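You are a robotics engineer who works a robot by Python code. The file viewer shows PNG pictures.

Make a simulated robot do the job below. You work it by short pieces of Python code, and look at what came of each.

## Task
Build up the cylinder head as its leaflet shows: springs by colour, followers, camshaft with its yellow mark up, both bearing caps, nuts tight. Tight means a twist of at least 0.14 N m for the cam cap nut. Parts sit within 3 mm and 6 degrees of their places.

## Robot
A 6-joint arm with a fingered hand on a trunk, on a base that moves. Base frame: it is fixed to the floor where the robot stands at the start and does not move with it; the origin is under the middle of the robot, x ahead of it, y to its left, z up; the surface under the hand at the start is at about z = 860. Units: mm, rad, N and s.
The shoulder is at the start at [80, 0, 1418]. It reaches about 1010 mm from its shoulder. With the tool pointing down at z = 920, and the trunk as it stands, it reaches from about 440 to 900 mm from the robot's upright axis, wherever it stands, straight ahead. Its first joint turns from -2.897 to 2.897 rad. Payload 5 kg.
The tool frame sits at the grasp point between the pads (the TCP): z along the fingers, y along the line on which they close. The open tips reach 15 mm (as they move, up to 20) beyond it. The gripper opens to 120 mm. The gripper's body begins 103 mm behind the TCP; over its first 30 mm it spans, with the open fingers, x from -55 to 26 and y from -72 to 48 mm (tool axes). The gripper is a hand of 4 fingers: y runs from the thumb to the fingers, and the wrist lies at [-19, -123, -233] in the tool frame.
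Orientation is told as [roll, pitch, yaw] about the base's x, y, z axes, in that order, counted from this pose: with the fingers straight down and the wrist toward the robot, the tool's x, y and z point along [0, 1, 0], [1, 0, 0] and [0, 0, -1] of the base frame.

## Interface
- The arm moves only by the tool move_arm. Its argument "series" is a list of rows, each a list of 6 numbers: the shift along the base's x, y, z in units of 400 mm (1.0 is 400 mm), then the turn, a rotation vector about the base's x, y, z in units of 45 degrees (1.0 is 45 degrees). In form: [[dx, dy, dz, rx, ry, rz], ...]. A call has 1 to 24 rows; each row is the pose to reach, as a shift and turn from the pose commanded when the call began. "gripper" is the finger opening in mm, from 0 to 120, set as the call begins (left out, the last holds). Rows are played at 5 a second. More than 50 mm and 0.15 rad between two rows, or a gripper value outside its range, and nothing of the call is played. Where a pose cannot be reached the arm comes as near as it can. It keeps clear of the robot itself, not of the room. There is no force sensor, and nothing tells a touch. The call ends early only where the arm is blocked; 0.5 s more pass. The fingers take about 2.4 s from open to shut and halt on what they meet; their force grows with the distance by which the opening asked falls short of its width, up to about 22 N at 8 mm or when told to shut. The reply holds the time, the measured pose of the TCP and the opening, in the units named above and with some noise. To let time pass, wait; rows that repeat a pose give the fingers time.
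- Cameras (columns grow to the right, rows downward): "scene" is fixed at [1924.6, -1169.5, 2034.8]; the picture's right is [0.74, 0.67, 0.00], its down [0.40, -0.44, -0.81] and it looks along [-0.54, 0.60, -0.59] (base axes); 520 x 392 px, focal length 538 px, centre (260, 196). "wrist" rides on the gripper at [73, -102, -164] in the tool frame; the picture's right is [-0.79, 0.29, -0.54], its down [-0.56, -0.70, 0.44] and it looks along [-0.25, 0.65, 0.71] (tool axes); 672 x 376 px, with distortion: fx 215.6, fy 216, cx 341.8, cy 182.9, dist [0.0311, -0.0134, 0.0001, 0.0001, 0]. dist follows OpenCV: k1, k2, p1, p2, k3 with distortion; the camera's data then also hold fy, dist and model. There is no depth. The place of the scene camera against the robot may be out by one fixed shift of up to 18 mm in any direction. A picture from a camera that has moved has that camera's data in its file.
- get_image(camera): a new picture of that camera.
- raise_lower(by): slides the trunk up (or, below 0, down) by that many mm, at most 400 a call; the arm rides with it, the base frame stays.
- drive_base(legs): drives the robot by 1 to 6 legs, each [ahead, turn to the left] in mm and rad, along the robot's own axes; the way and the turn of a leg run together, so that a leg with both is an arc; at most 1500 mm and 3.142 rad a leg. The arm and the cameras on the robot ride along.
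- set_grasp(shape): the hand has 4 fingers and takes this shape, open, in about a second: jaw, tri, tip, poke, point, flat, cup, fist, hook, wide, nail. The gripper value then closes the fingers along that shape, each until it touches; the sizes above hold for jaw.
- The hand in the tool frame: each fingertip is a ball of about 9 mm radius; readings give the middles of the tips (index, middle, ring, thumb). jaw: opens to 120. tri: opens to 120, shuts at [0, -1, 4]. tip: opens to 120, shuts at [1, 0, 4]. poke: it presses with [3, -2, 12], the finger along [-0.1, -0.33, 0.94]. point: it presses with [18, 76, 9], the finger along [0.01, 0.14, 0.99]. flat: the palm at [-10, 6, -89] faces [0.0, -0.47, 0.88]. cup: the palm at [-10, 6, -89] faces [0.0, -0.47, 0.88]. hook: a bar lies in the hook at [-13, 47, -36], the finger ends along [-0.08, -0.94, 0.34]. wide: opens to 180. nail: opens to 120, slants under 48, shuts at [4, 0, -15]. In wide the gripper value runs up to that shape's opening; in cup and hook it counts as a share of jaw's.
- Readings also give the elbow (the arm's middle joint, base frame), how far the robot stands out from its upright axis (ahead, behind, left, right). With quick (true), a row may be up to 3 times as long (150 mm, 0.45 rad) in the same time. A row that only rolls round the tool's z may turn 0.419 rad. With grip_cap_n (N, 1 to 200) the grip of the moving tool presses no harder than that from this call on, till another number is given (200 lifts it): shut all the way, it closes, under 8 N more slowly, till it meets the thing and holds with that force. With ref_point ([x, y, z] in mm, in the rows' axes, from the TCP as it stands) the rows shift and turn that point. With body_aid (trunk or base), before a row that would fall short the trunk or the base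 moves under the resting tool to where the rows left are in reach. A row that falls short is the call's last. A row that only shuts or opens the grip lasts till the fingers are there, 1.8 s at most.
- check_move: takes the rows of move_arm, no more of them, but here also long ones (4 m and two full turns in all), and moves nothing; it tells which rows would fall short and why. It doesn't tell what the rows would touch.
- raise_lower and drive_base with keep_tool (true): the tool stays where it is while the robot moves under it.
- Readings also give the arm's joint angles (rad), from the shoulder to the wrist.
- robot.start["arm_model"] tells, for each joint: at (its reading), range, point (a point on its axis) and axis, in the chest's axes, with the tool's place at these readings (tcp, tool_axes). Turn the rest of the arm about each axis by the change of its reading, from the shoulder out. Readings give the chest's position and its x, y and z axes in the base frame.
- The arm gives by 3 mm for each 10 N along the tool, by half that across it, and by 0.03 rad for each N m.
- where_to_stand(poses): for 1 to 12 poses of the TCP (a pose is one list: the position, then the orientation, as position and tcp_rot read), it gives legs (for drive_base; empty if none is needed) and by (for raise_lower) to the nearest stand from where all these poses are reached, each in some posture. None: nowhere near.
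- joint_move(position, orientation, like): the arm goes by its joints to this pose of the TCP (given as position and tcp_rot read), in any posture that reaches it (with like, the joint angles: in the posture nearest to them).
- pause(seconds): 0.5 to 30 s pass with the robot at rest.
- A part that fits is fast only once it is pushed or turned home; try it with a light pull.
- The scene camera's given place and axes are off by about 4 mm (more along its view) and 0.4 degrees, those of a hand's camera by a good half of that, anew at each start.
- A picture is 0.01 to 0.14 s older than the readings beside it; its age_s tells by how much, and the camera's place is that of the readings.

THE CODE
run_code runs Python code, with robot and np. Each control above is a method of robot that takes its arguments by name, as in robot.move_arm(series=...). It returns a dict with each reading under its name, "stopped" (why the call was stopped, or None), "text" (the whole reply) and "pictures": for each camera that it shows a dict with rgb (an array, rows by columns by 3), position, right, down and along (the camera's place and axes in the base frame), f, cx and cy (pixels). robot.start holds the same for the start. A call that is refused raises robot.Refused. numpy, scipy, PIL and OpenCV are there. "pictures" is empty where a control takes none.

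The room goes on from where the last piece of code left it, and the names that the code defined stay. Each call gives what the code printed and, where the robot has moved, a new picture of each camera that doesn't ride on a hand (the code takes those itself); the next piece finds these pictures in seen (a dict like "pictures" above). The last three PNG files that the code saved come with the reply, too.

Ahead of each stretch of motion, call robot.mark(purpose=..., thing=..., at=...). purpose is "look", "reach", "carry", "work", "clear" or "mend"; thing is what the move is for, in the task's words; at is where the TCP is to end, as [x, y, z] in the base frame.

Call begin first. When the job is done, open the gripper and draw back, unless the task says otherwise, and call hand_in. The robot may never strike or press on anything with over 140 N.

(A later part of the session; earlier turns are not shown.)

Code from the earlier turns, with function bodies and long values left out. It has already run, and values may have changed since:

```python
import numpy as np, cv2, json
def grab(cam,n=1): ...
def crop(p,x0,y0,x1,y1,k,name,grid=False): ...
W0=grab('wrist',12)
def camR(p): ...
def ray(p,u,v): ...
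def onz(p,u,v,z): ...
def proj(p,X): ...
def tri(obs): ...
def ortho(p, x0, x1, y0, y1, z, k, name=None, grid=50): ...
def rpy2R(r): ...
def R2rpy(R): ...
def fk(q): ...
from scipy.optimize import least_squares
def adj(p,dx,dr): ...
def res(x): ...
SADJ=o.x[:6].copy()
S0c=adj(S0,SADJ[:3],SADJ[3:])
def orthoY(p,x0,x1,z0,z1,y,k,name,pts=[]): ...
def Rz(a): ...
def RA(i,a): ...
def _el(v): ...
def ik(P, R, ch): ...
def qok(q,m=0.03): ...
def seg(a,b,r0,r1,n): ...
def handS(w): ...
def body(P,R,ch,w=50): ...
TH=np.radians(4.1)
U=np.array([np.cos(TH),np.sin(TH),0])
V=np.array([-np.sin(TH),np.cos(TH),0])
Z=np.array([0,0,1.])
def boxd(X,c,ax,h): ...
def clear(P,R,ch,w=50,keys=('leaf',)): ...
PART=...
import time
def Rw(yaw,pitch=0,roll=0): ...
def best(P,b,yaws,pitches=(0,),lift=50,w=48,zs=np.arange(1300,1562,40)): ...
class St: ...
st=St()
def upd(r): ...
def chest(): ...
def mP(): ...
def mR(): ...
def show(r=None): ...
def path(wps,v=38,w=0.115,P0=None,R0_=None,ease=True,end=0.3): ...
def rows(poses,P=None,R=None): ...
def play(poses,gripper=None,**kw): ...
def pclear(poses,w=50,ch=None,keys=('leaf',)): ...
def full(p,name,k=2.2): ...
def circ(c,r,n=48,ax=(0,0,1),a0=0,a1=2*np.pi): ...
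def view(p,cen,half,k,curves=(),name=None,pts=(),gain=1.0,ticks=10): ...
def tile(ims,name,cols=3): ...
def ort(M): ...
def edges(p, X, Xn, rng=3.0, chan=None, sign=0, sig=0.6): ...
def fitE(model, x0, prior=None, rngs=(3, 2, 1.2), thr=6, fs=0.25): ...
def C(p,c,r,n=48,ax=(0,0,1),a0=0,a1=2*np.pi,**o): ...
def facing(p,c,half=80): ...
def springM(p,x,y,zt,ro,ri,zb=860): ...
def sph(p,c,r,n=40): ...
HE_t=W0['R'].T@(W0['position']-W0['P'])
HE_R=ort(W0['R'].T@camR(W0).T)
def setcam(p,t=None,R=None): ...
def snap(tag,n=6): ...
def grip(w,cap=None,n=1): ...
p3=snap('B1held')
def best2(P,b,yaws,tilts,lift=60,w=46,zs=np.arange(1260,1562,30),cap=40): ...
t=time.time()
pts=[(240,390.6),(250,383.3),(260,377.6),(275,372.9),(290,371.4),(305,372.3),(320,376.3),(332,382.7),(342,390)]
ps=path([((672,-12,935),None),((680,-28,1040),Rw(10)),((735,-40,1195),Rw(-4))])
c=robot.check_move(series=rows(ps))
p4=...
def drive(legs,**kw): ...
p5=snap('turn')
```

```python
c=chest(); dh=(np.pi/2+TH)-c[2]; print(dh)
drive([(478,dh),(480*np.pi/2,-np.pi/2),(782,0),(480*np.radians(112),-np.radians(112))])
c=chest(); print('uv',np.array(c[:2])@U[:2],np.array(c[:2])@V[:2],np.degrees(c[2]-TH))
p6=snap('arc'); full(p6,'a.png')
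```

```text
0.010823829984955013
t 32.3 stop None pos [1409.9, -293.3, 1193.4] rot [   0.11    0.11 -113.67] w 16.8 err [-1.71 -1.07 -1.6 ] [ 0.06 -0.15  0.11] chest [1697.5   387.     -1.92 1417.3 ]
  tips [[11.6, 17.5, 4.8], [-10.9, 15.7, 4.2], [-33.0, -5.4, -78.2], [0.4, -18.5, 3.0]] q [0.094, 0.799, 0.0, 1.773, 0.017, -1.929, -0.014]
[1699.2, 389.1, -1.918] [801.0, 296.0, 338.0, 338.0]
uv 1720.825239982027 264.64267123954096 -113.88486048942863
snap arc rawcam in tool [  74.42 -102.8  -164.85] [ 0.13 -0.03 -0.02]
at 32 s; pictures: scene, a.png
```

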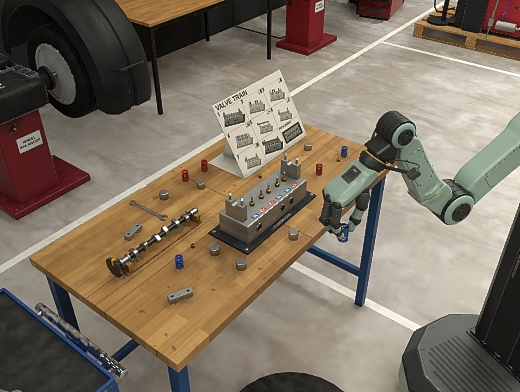

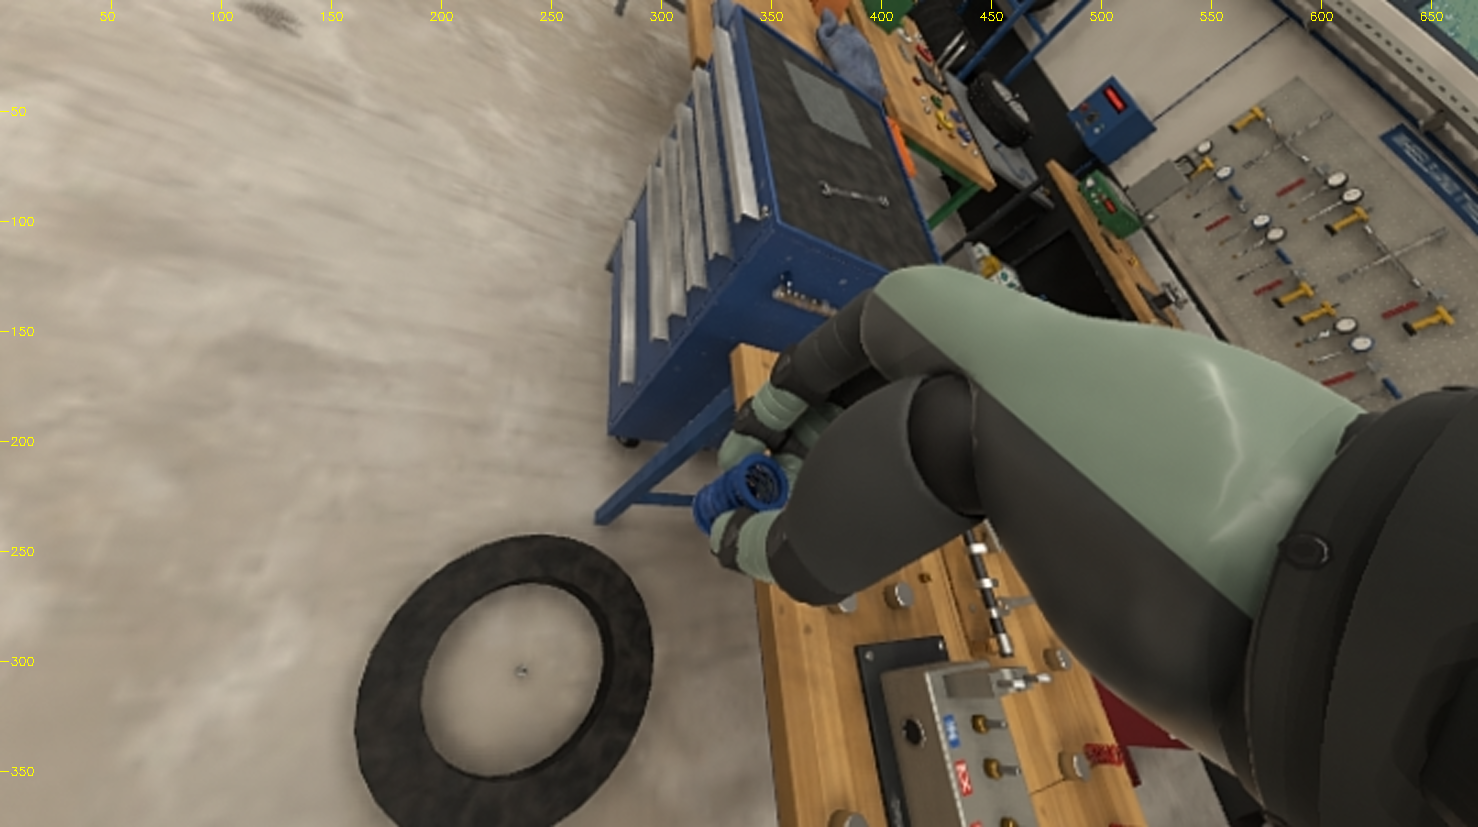

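```python
def scene(n=8): 
    p=grab('scene',n); return adj(p,SADJ[:3],SADJ[3:])
S1=scene()
def tyM(x): 
    c=[x[0],x[1],x[2]]
    return [C(p6,c,x[3],60),C(p6,c,x[4],60),C(S1,c,x[3],80)]
for z in (0,50,100,150,200):
    Q=np.array([onz(p6,a/2.2-.5,b/2.2-.5,z)[:2] for a,b in [(540,535),(620,575),(653,660),(620,760),(545,825),(420,825),(357,720),(385,630),(460,560)]]); o=least_squares(lambda x:np.linalg.norm(Q-x[:2],axis=1)-x[2],[*Q.mean(0),200]); 
    Q=np.array([onz(S0c,*a,z)[:2] for a in pts]); o2=least_squares(lambda x:np.linalg.norm(Q-x[:2],axis=1)-x[2],[*(Q.mean(0)+[100,-100]),200]);print(z,o.x,o2.x)
ortho(p6,700,2100,-900,400,0,0.8,'a.png',grid=100)
crop(S1,380,270,520,392,8,'b.png',10)
ortho(S1,1200,2100,-200,900,200,1.0,'c.png',grid=100);
```

```text
0 [1264.4  -280.97  302.4 ] [1257.86 -222.79  295.28]
50 [1273.72 -279.1   291.26] [1274.3  -246.12  288.  ]
100 [1283.03 -277.22  280.12] [1290.74 -269.45  280.72]
150 [1292.35 -275.34  268.97] [1307.18 -292.77  273.44]
200 [1301.67 -273.46  257.83] [1323.62 -316.1   266.16]
at 32 s; pictures: a.png, b.png, c.png
```

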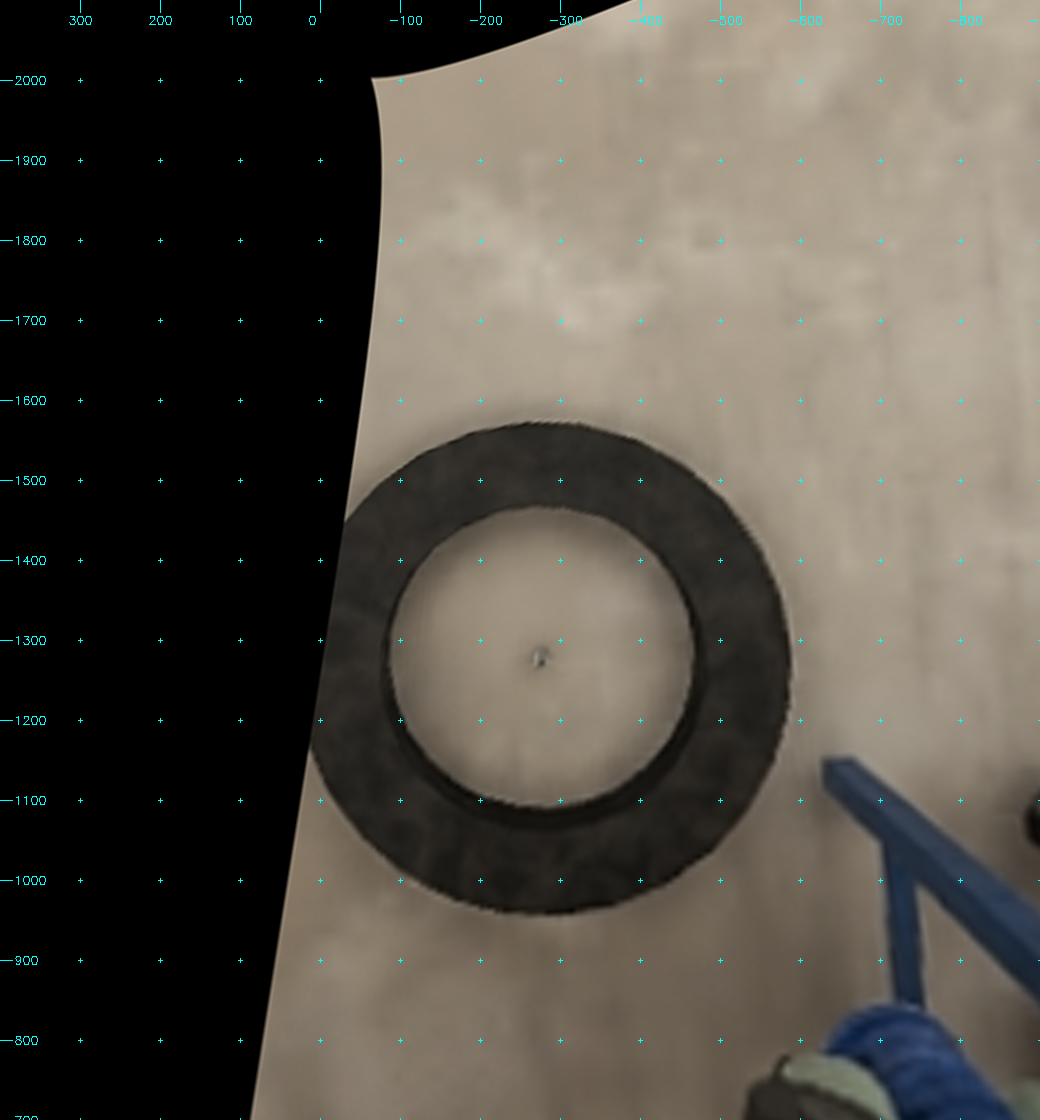

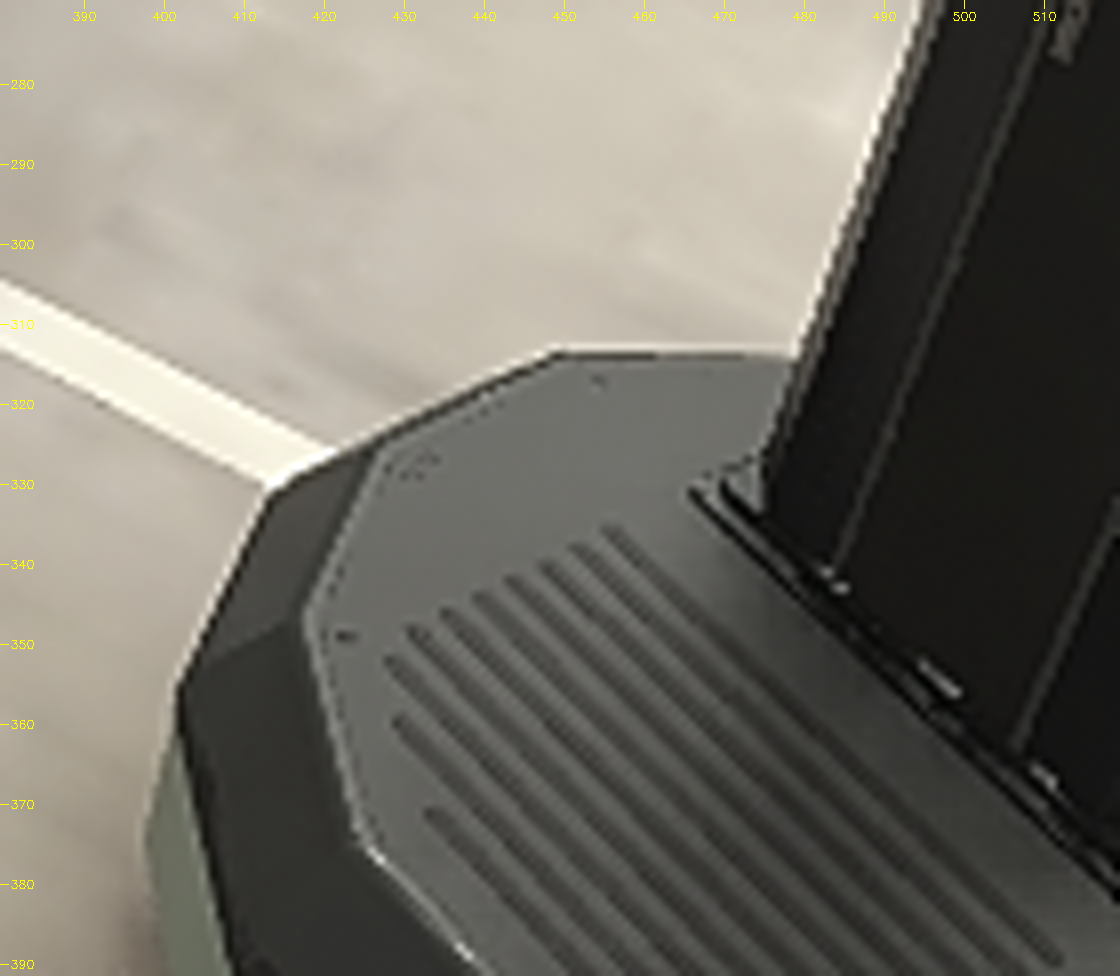

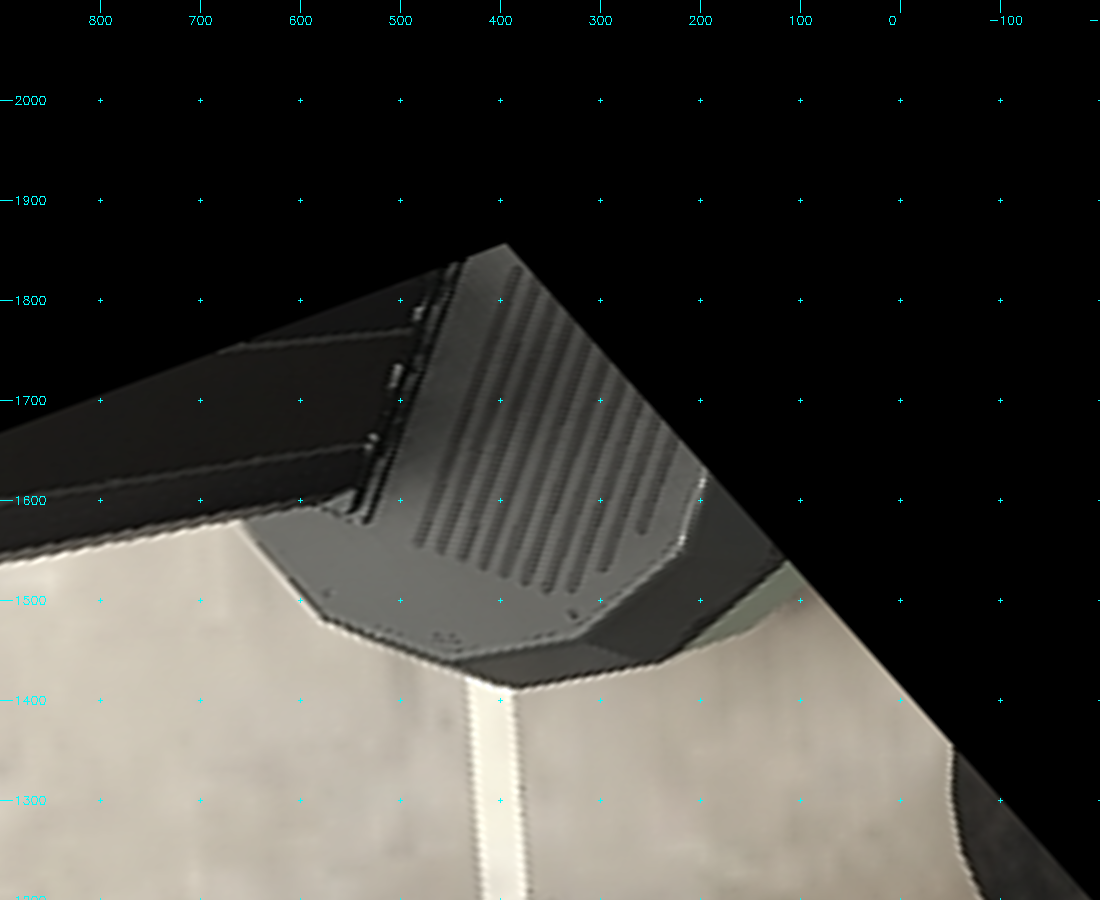

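```python
c=chest(); toB=lambda X:(Rz(-c[2])@(X-[c[0],c[1],0]))[:2]
for z in (250,280,310,340): print(z,[toB(onz(S1,*a,z)).round() for a in [(449,313.5),(427,324.5),(417.5,346),(424.5,374),(439,390),(469.5,330),(512,378)]])
for z in (150,200,230,260): print('rim',z,[toB(onz(S1,*a,z)).round() for a in [(413,330),(401.5,356),(408,390)]])
for z in (30,60,100,150): print('skirt',z,[toB(onz(S1,*a,z)).round() for a in [(397.5,374),(400.5,390)]])
print('leg',[onz(S0c,*a,0) for a in [(354,303),(360.3,306),(364,302)]])
```

```text
250 [array([ -64., -241.]), array([  60., -241.]), array([ 171., -175.]), array([237., -62.]), array([237.,  17.]), array([ -75., -135.]), array([-44., 110.])]
280 [array([ -40., -225.]), array([  83., -224.]), array([ 191., -160.]), array([256., -48.]), array([256.,  29.]), array([ -50., -120.]), array([-20., 121.])]
310 [array([ -15., -208.]), array([ 105., -208.]), array([ 212., -145.]), array([275., -35.]), array([276.,  41.]), array([ -25., -105.]), array([  4., 132.])]
340 [array([   9., -192.]), array([ 127., -191.]), array([ 232., -129.]), array([295., -21.]), array([295.,  53.]), array([ -1., -90.]), array([ 28., 142.])]
rim 150 [array([  61., -302.]), array([ 196., -220.]), array([280., -82.])]
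rim 200 [array([  96., -274.]), array([ 227., -194.]), array([309., -60.])]
rim 230 [array([ 117., -258.]), array([ 247., -179.]), array([327., -47.])]
rim 260 [array([ 139., -241.]), array([ 266., -163.]), array([345., -34.])]
skirt 30 [array([ 196., -217.]), array([ 237., -150.])]
skirt 60 [array([ 214., -203.]), array([ 254., -137.])]
skirt 100 [array([ 238., -183.]), array([ 277., -119.])]
skirt 150 [array([ 268., -159.]), array([306., -96.])]
leg [array([1046.34,  516.28,    0.  ]), array([1080.74,  520.5 ,    0.  ]), array([1079.95,  555.09,    0.  ])]
at 32 s; pictures: none, as the robot has not moved
```

```python
def simlegs(c,legs,n=12):
    x,y,h=c[:3];out=[]
    for L,a in legs:
        for i in range(n):
            x+=L/n*np.cos(h+a/n/2);y+=L/n*np.sin(h+a/n/2);h+=a/n;out.append((x,y,h))
    return np.array(out)
def baseclear(tr):
    t=np.linspace(0,2*np.pi,48,endpoint=False); O=np.vstack([np.c_[300*np.cos(t),300*np.sin(t)],[[a,b] for a in (-100,0,100) for b in (-338,338)]])
    res=[]
    for x,y,h in tr:
        Q=np.c_[O,np.zeros(len(O))]@Rz(h).T+[x,y,0]
        res.append([np.linalg.norm(Q[:,:2]-[1287,-275],axis=1).min()-281, boxd(Q,np.array([1287,-275,0]),[U,V,Z],np.array([281,281,10])).min(), boxd(Q,np.array([1062,537,0]),[U,V,Z],np.array([20,20,10])).min()])
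    return np.array(res).min(0)
c=chest(); goal=np.array([1402,335,np.radians(228-360)])
def f(x): 
    e=simlegs(c,[(x[0],x[1]),(x[2],x[3])])[-1]-goal; return np.r_[e[:2],e[2]*300,(x[0]-110)*0.02]
o=least_squares(f,[100,-1.3,230,0.9]); legs=[(o.x[0],o.x[1]),(o.x[2],o.x[3])]; print(legs,o.fun,baseclear(simlegs(c,legs)))
```

```text
[(np.float64(110.0), np.float64(-1.8372728187071525)), (np.float64(225.07001553071194), np.float64(1.449545490457842))] [-0. -0.  0.  0.] [39.9  -6.96 31.59]
at 32 s; pictures: none, as the robot has not moved
```

```python
goal=np.array([1408,345,np.radians(226-360)])
def f(x): 
    e=simlegs(c,[(30,x[0]),(x[1],0),(50,x[2])])[-1]-goal; return np.r_[e[:2],e[2]*300]
o=least_squares(f,[-1.1,220,0.7]); legs=[(30,o.x[0]),(o.x[1],0),(50,o.x[2])]; print(legs,o.fun,baseclear(simlegs(c,legs)))
if baseclear(simlegs(c,legs)).min()>0:
    drive(legs); print(baseclear([chest()[:3]])); p7=snap('K'); full(p7,'a.png')
```

```text
[(30, np.float64(-1.1992928019328328)), (np.float64(222.05199497361818), 0), (50, np.float64(0.7766588886435958))] [ 0. -0.  0.] [ 26.95 -10.    16.04]
at 32 s; pictures: none, as the robot has not moved
```

```python
drive(legs); print(baseclear([chest()[:3]])); p7=snap('K'); full(p7,'a.png')
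```

```text
t 40.1 stop None pos [872.7, -155.7, 1194.1] rot [  -0.11    0.   -137.91] w 15.7 err [-0.99 -0.33 -0.9 ] [0.09 0.08 0.01] chest [1412.3   347.6    -2.34 1417.3 ]
  tips [[11.6, 17.5, 4.8], [-11.8, 14.8, 4.3], [-33.0, -5.4, -78.2], [1.2, -18.1, 2.8]] q [0.094, 0.799, 0.0, 1.775, 0.016, -1.929, -0.014]
[1411.2, 344.1, -2.337] [799.0, 296.0, 338.0, 338.0]
[54.64 31.46 18.18]
snap K rawcam in tool [  73.21 -102.15 -164.25] [ 0.09  0.13 -0.21]
at 40 s; pictures: scene, a.png
```

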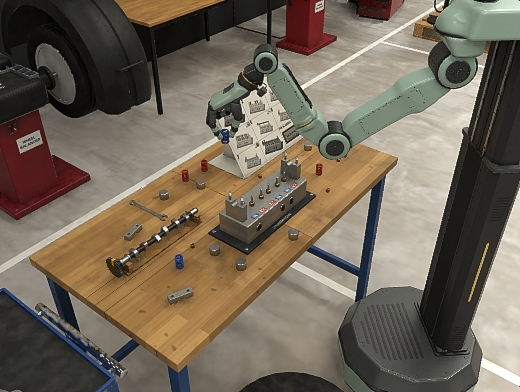

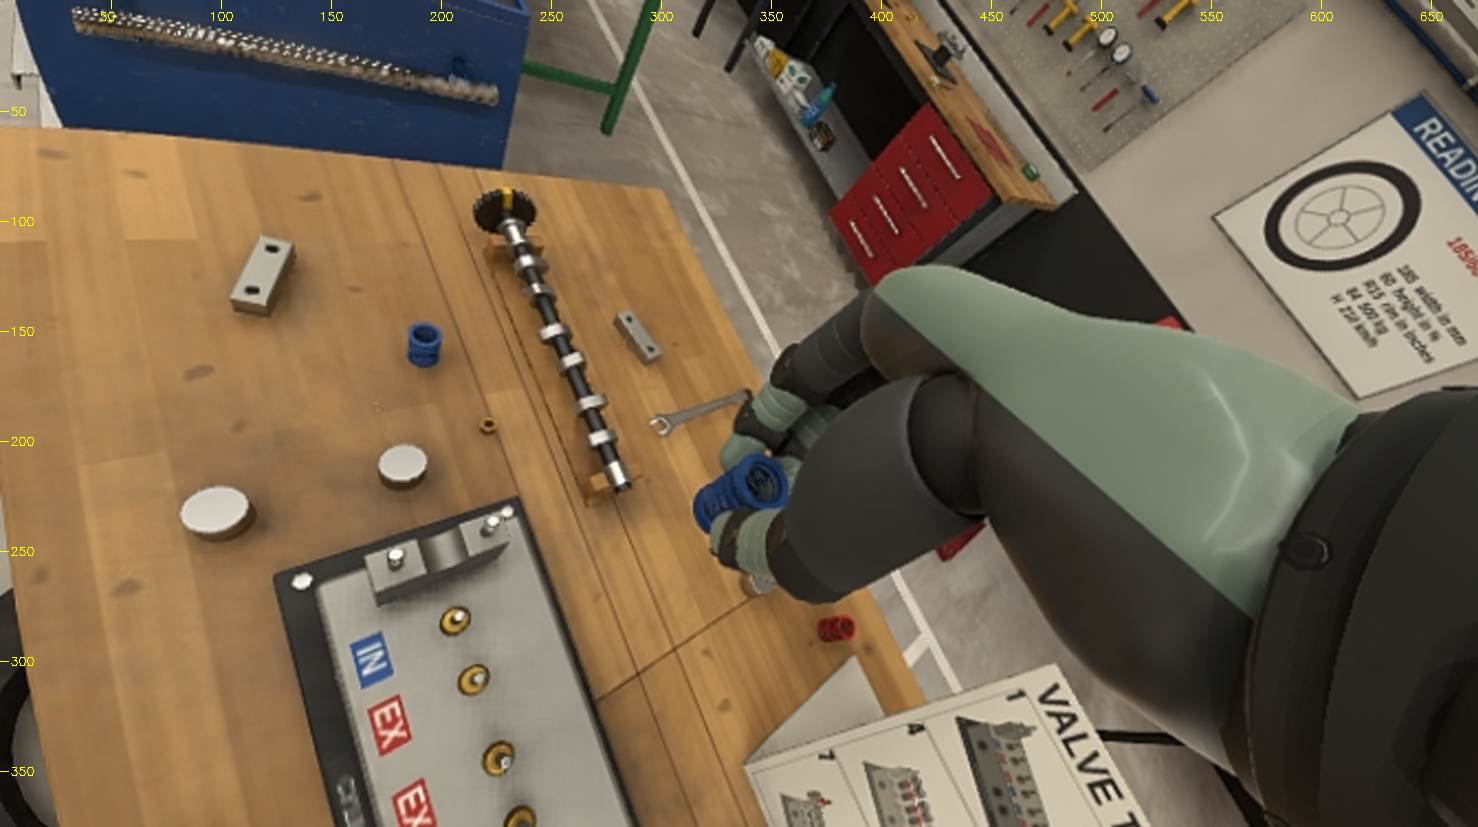

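```python
VAL={1:(963.9,-172.9),2:(961,-133),3:(957.4,-83.1),4:(954.5,-43.2),5:(951,6.6),6:(948.1,46.5)}
a=view(p7,(205,285),(70,90),7,[circ([*VAL[i],946],9,24) for i in (1,2,3,4)],gain=1.1)
b=view(p6,(440,320),(55,55),9,[circ([*VAL[i],946],9,24) for i in (1,2,3,4)],gain=1.3)
tile([a,b],'a.png',2)
view(p7,(430,335),(100,42),7,[],'b.png');
for k in ('B2','F5','F6','N4','C2a','C2b','C1'): print(k,proj(p7,PART[k])*2.2)
```

```text
B2 [[415.82 333.97]]
F5 [[393.46 464.39]]
F6 [[201.45 513.4 ]]
N4 [[480.88 427.2 ]]
C2a [[232.44 285.65]]
C2b [[254.2  243.41]]
C1 [[631.94 332.23]]
at 40 s; pictures: a.png, b.png
```

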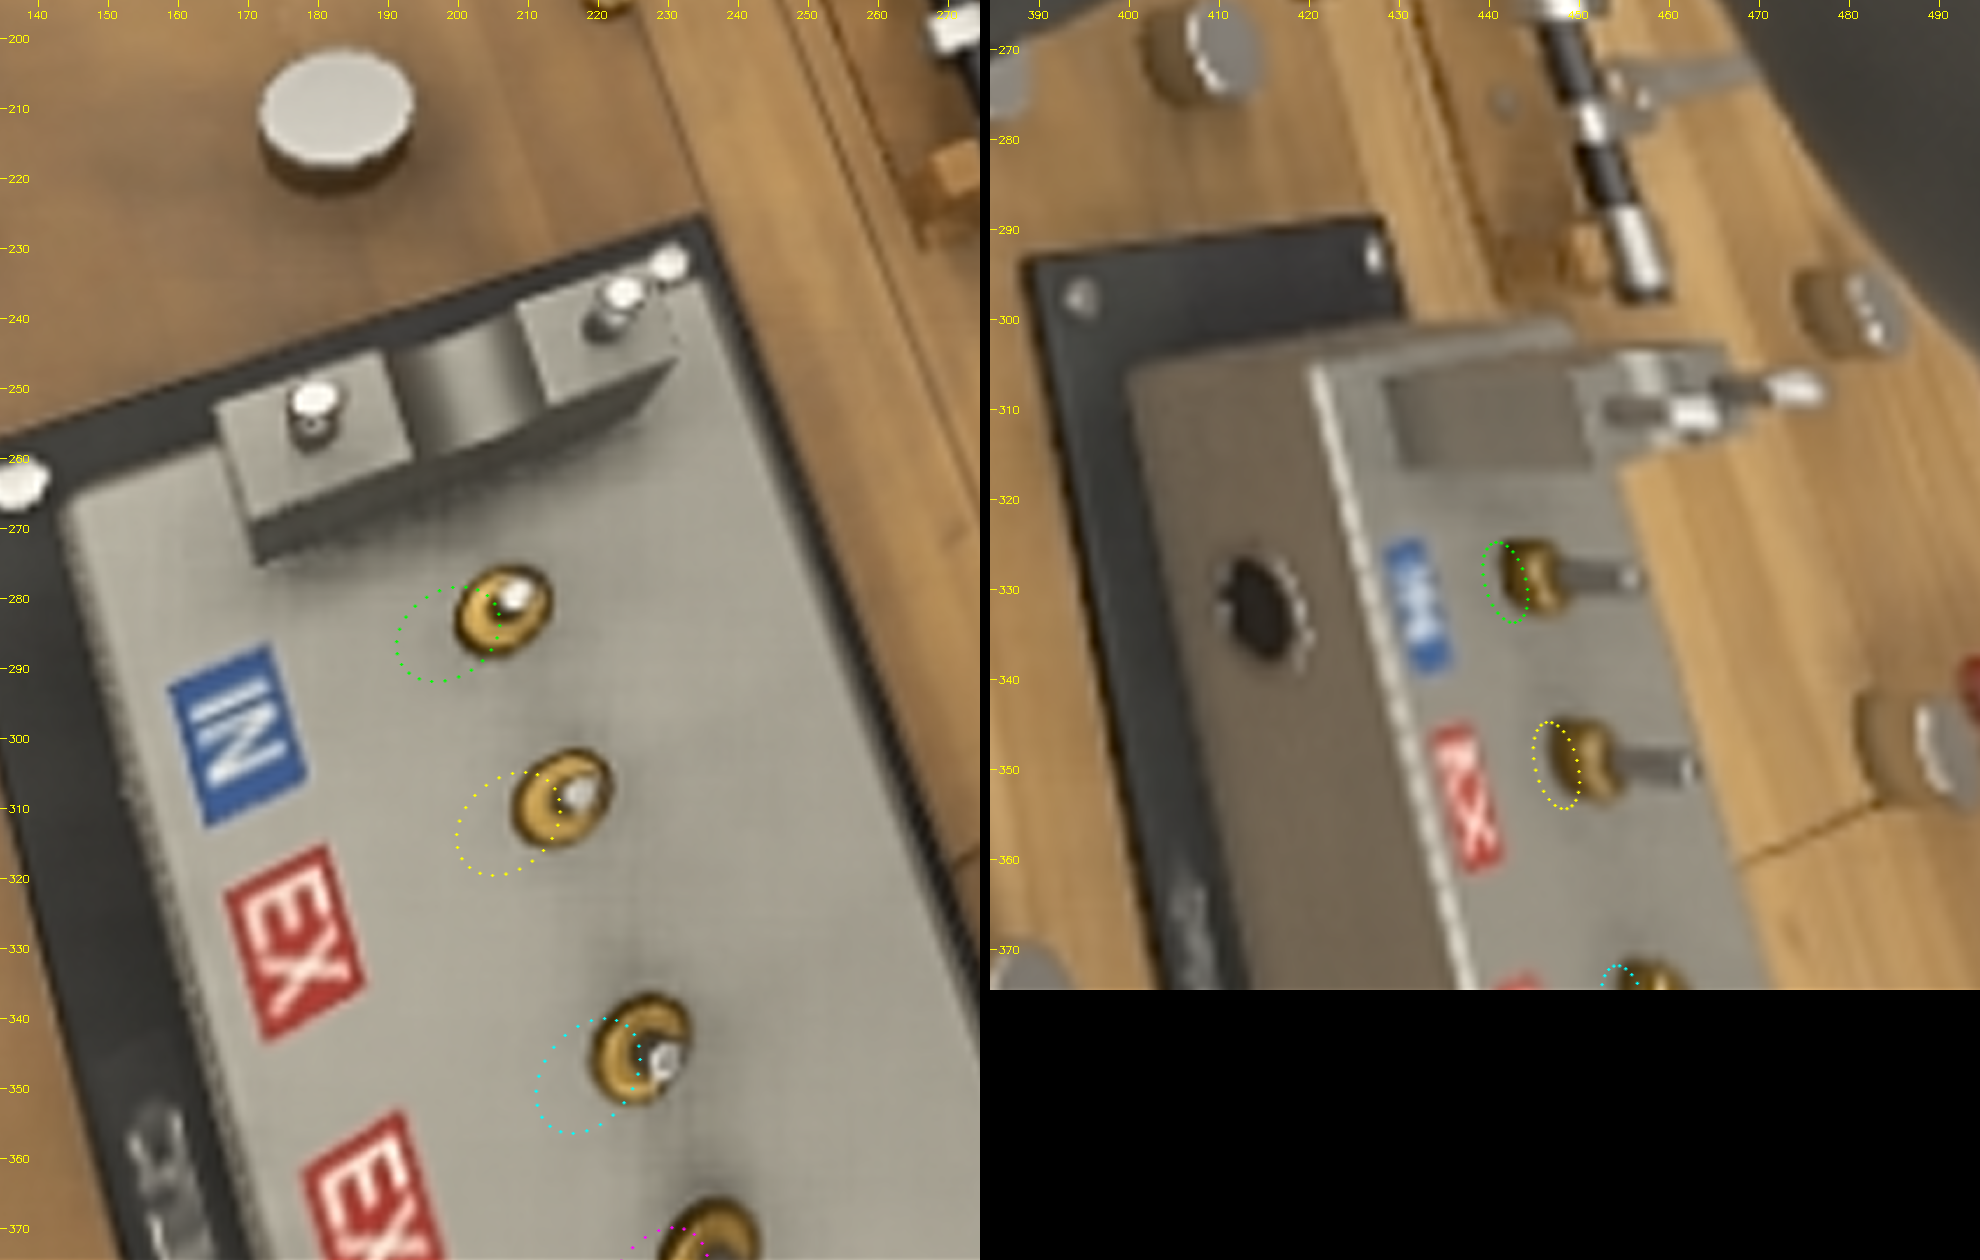

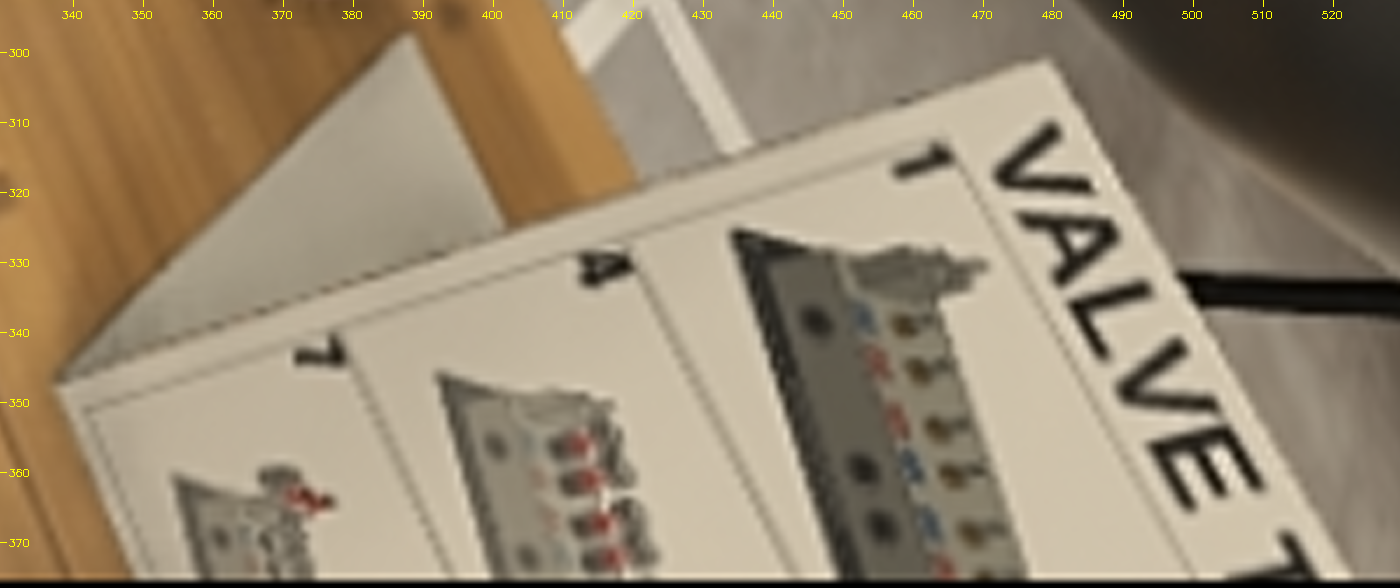

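```python
S2=scene()
def toolpts(p,T): return np.array(T,float)@p['R'].T+p['P']
ims=[]
for S,p in ((S1,p6),(S2,p7),(S0c,W0)):
    ims.append(view(S,toolpts(p,[[0,0,-70]])[0],36,9,[toolpts(p,p['tips']),toolpts(p,[[-35,y,-40] for y in range(-20,60,10)])],gain=1.5))
tile(ims,'a.png')
```

```text
at 40 s; pictures: a.png
```

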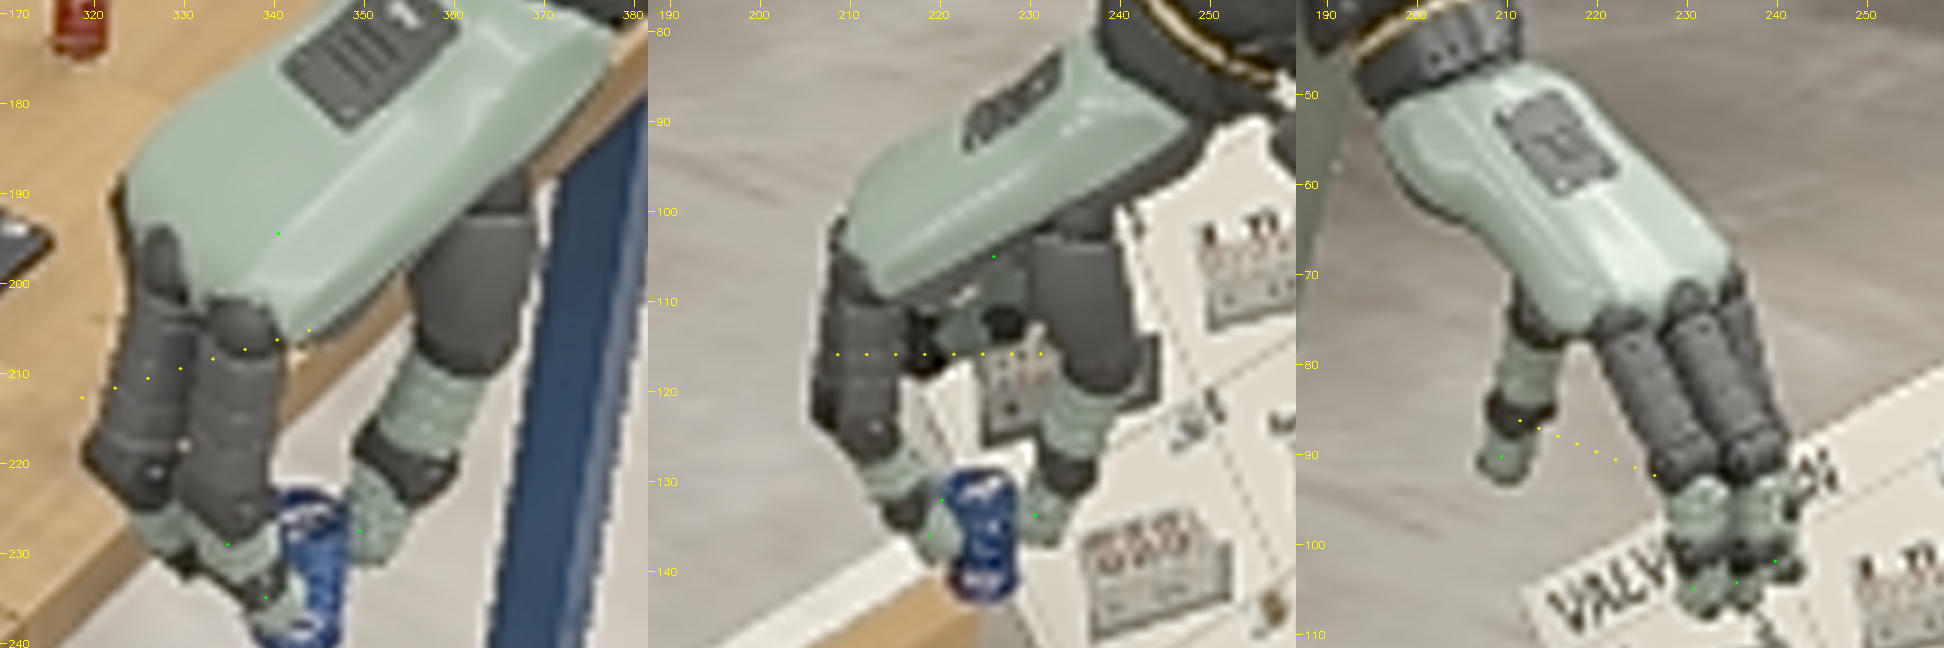

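```python
for nm,a,b in [('stem1',(208.3,279.3),(455.6,328.7)),('stem2',(217.3,307.8),(462.3,350.2)),('studA',(179.5,251),(464.5,310.8)),('studB',(223.7,236.2),(476,307.8)),('bolt',(137,263.3),(394.5,297.6)),('boltB',(230,232),(427.2,293)),('F5',(182.6,209.8),(410.6,270))]:
    print(nm,*tri([(p7,*a),(p6,*b)]))
for uv in [(206.5,281.7),(215,308.6),(226.2,344.4),(235.7,374)]: print(onz(p7,*uv,950))
```

```text
stem1 [ 954.49 -173.61  977.31] [[-0.0, -0.4], [0.0, 0.3]]
stem2 [ 952.16 -133.35  978.27] [[-0.0, -0.1], [0.0, 0.1]]
studA [ 981.41 -211.41 1029.41] [[-0.0, 0.5], [-0.0, -0.3]]
studB [ 933.33 -214.63 1030.24] [[-0.0, -0.0], [0.0, 0.0]]
bolt [1028.67 -246.38  867.58] [[0.0, -0.1], [-0.0, 0.1]]
boltB [ 889.05 -255.45  869.45] [[-0.0, -0.2], [-0.0, 0.1]]
F5 [ 957.27 -317.25  881.65] [[0.0, -0.1], [-0.0, 0.1]]
[ 954.31 -172.95  950.  ]
[ 951.7  -132.89  950.  ]
[948.53 -82.87 950.  ]
[945.84 -43.85 950.  ]
at 40 s; pictures: none, as the robot has not moved
```

```python
def toolcam(p):
    q={k:p[k] for k in ('rgb','f32','f','fy','cx','cy','dist')}; q['position']=HE_t.copy(); q['right'],q['down'],q['along']=HE_R.T; return q
def inpoly(uv,polys):
    m=np.zeros(len(uv),bool)
    for P in polys:
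        P=np.array(P,np.float32); m|=np.array([cv2.pointPolygonTest(P,(float(a),float(b)),False)>=0 for a,b in uv])
    return m
def cylcurves(p,T,a,L,ro,ri=None,n=60):
    # T top centre, a unit axis from top to bottom; returns dict of (X,Xn)
    T=np.array(T,float);a=np.array(a,float);a/=np.linalg.norm(a); d=np.array(p['position'])-T; e1=d-a*(d@a); D=np.linalg.norm(e1); e1/=D; e2=np.cross(a,e1)
    al=np.arccos(min(ro/D,0.999)); cir=lambda c,r,t: c+r*(np.outer(np.cos(t),e1)+np.outer(np.sin(t),e2))
    out={}
    t=np.linspace(0,2*np.pi,n,endpoint=False)
    if ri: out['in']=(cir(T,ri,t),cir(T,ri,t+0.01))
    t=np.linspace(al,2*np.pi-al,n//2); out['top']=(cir(T,ro,t),cir(T,ro,t+0.01))
    t=np.linspace(-al,al,n//2); out['near']=(cir(T,ro,t),cir(T,ro,t+0.01)); out['bot']=(cir(T+a*L,ro,t),cir(T+a*L,ro,t+0.01))
    s=np.linspace(0.08,0.92,n//4)[:,None]*L*a
    out['s1']=(cir(T,ro,np.array([al]))+s,cir(T,ro,np.array([al]))+s+0.1*a); out['s2']=(cir(T,ro,np.array([-al]))+s,cir(T,ro,np.array([-al]))+s-0.1*a)
    return out
def masked(model,x0,polys):
    ms=[~inpoly(proj(p,X),polys) for p,X,_,_ in model(np.array(x0,float))]
    return lambda x:[(p,X[m],Xn[m],o) for (p,X,Xn,o),m in zip(model(x),ms) if m.any()]
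SP=dict(L=39.4,ro=13.0,ri=9.45)
THUMB_S=[[(321,244),(324,235),(331,229.5),(340,229),(345,230.5),(356,229),(357,222),(362,210),(400,200),(400,300),(321,300)]]
def fitheld(p,x0,polys,G=SP,keys=('in','top','bot','s1','s2'),zs=0.5,ts=0.03,name='a.png',rngs=(2.5,1.5,1.0)):
    q=toolcam(p); x0=np.array(x0,float)
    def mod(x):
        cv=cylcurves(q,x[:3],[x[3]/40,x[4]/40,1],G['L'],G['ro'],G.get('ri')); return [(q,*cv[k],{}) for k in keys]
    m=masked(mod,x0,polys)
    x,e,n=fitE(m,x0,prior=lambda x:np.r_[np.repeat((x[2]-x0[2])*0.1/zs,10),(x[3:]-x0[3:])*ts],rngs=rngs)
    a=np.array([x[3]/40,x[4]/40,1]);a/=np.linalg.norm(a)
    im=view(q,x[:3]+a*G['L']/2,36,10,[c[1] for c in m(x)],name,gain=1.5)
    print('held top',x[:3],'bottom',x[:3]+a*G['L'],'tilt deg',np.degrees(a[:2]),'res',round(e,3),n)
    return x[:3],a,im
ims=[]
for p in (p3,p4,p5,p6,p7):
    T,a,im=fitheld(p,[0,4,-9,0,0],THUMB_S,name=None); ims.append(im)
tile(ims,'a.png')
```

```text
held top [ 0.66  5.12 -8.73] bottom [ 0.34  4.24 30.66] tilt deg [-0.46 -1.28] res 0.096 105
held top [ 0.3   6.22 -9.04] bottom [ 0.77  5.37 30.35] tilt deg [ 0.68 -1.23] res 0.095 108
held top [ 0.12  6.17 -9.  ] bottom [-0.22  5.85 30.4 ] tilt deg [-0.49 -0.46] res 0.096 111
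held top [ 0.43  7.37 -8.65] bottom [ 0.6   5.99 30.73] tilt deg [ 0.24 -2.  ] res 0.126 107
held top [ 0.05  2.8  -8.81] bottom [ 0.69  6.88 30.37] tilt deg [0.94 5.93] res 0.179 89
at 40 s; pictures: none, as the robot has not moved
```

```python
T,a,im=fitheld(p7,[0.3,6.8,-9,0,-1],THUMB_S,name='b.png')
YAW=184.1
Rp=Rw(YAW); bot=T+a*SP['L']
hov=np.array([954.4,-173.2,992])-Rp@bot
robot.mark(purpose='carry',thing='blue spring',at=[float(hov[0]),float(hov[1]),972])
ps=path([(hov+[-10,8,70],Rw(YAW+6)),(hov,Rp)]); print(len(ps),pclear(ps,22,keys=('leaf','head')),ik(*ps[-1],chest()))
c=robot.check_move(series=rows(ps)); print(c['text'][:200])
if 'every row' in c['text']:
    play(ps); show(); p8=snap('v1hover'); full(p8,'a.png')
```

```text
held top [ 0.52  7.24 -8.75] bottom [ 0.69  6.24 30.64] tilt deg [ 0.25 -1.45] res 0.097 120
9 [149, 147, 143, 139, 133, 127, 97, 74, 63] [-0.2   0.48  0.    1.76 -0.52 -1.79  0.7 ]
every row is in reach
fingertips at the last pose, as now bent (base frame): [[945.0, -185.0, 1017.0], [945.0, -162.0, 1018.0], [963.0, -140.0, 1100.0], [979.0, -173.0, 1019.0]]
t 42.3 stop None pos [960.1, -173.0, 1021.7] rot [   0.06   -0.11 -175.96] w 15.0 err [-0.48 -0.93 -0.94] [-0.07  0.11 -0.06] chest [1411.8   346.5    -2.34 1417.6 ]
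  tips [[11.0, 15.8, 4.5], [-11.8, 14.8, 4.3], [-33.0, -5.4, -78.2], [-0.3, -17.5, 3.3]] q [-0.202, 0.482, 0.0, 1.756, -0.52, -1.784, 0.705]
snap v1hover rawcam in tool [  71.87 -102.17 -163.53] [ 0.03 -0.04 -0.03]
at 42 s; pictures: scene, b.png, a.png
```

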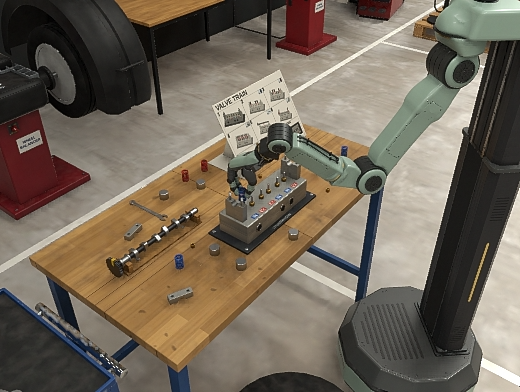

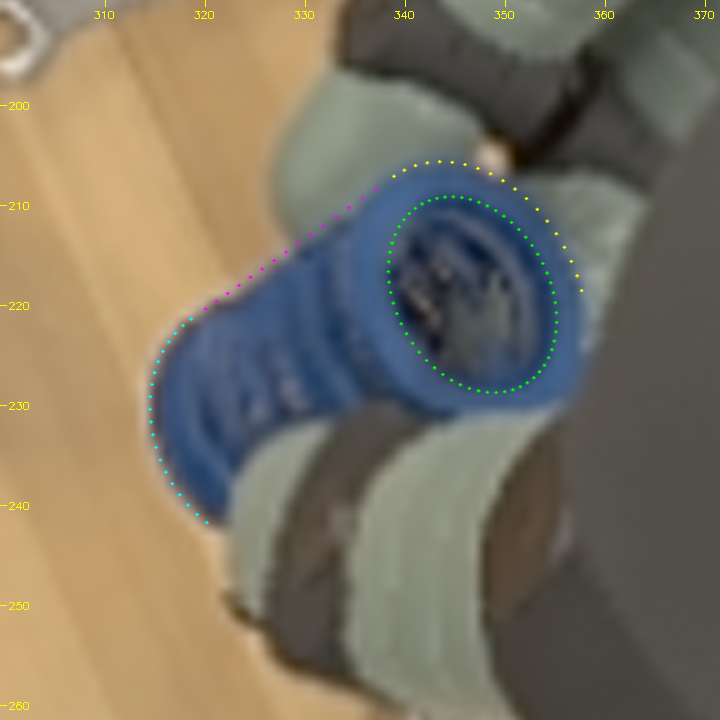

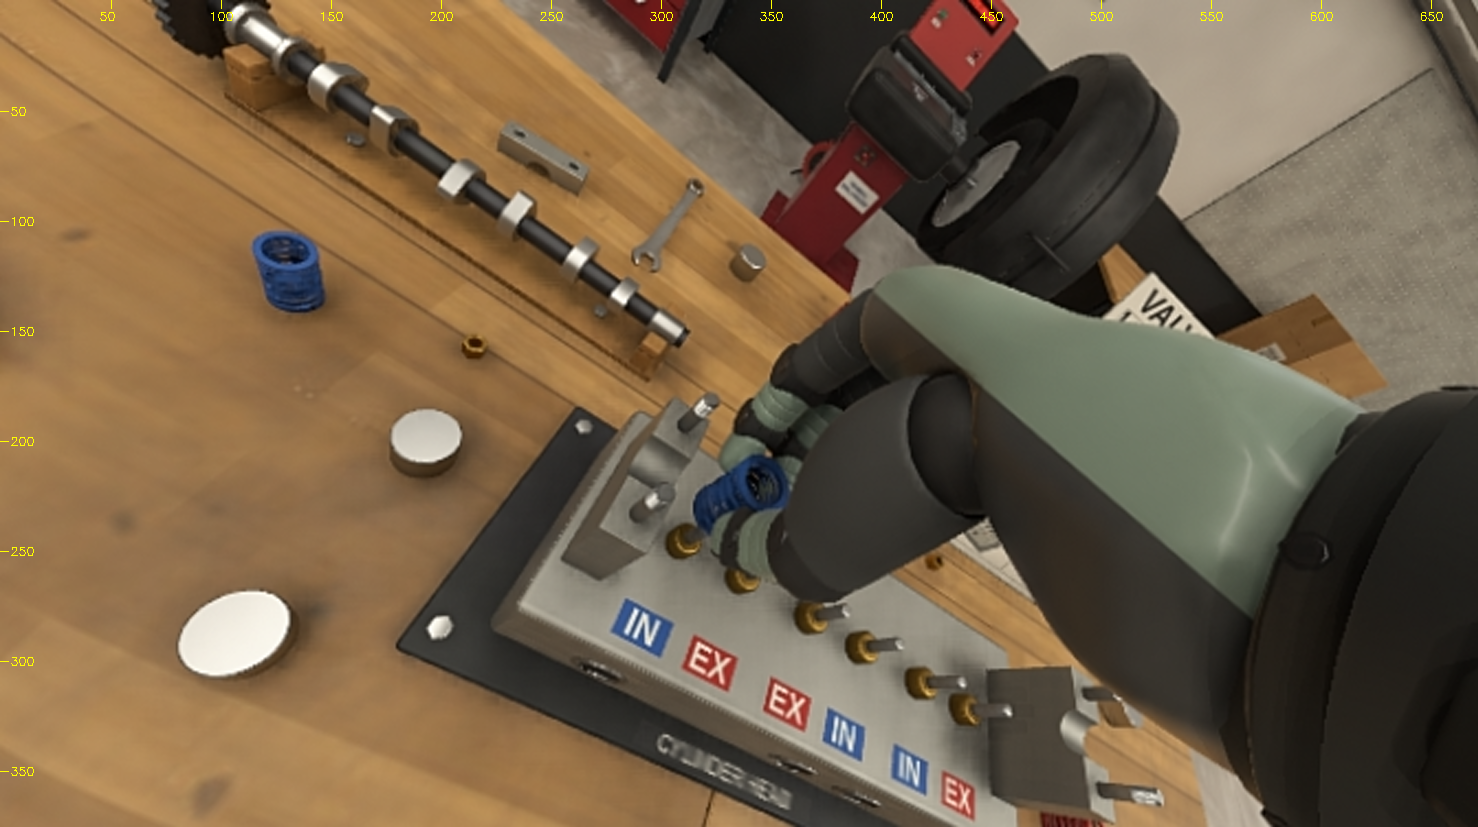

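```python
view(p8,(300,250),(80,75),9,[],'a.png',gain=1.2)
view(p8,(445,325),(95,50),8,[],'b.png',gain=1.2)
i1=ortho(p7,870,1040,-260,130,942,3,None,grid=20); i2=ortho(p8,870,1040,-260,130,942,3,None,grid=20)
tile([i1,i2],'c.png',1)
```

```text
at 42 s; pictures: a.png, b.png, c.png
```

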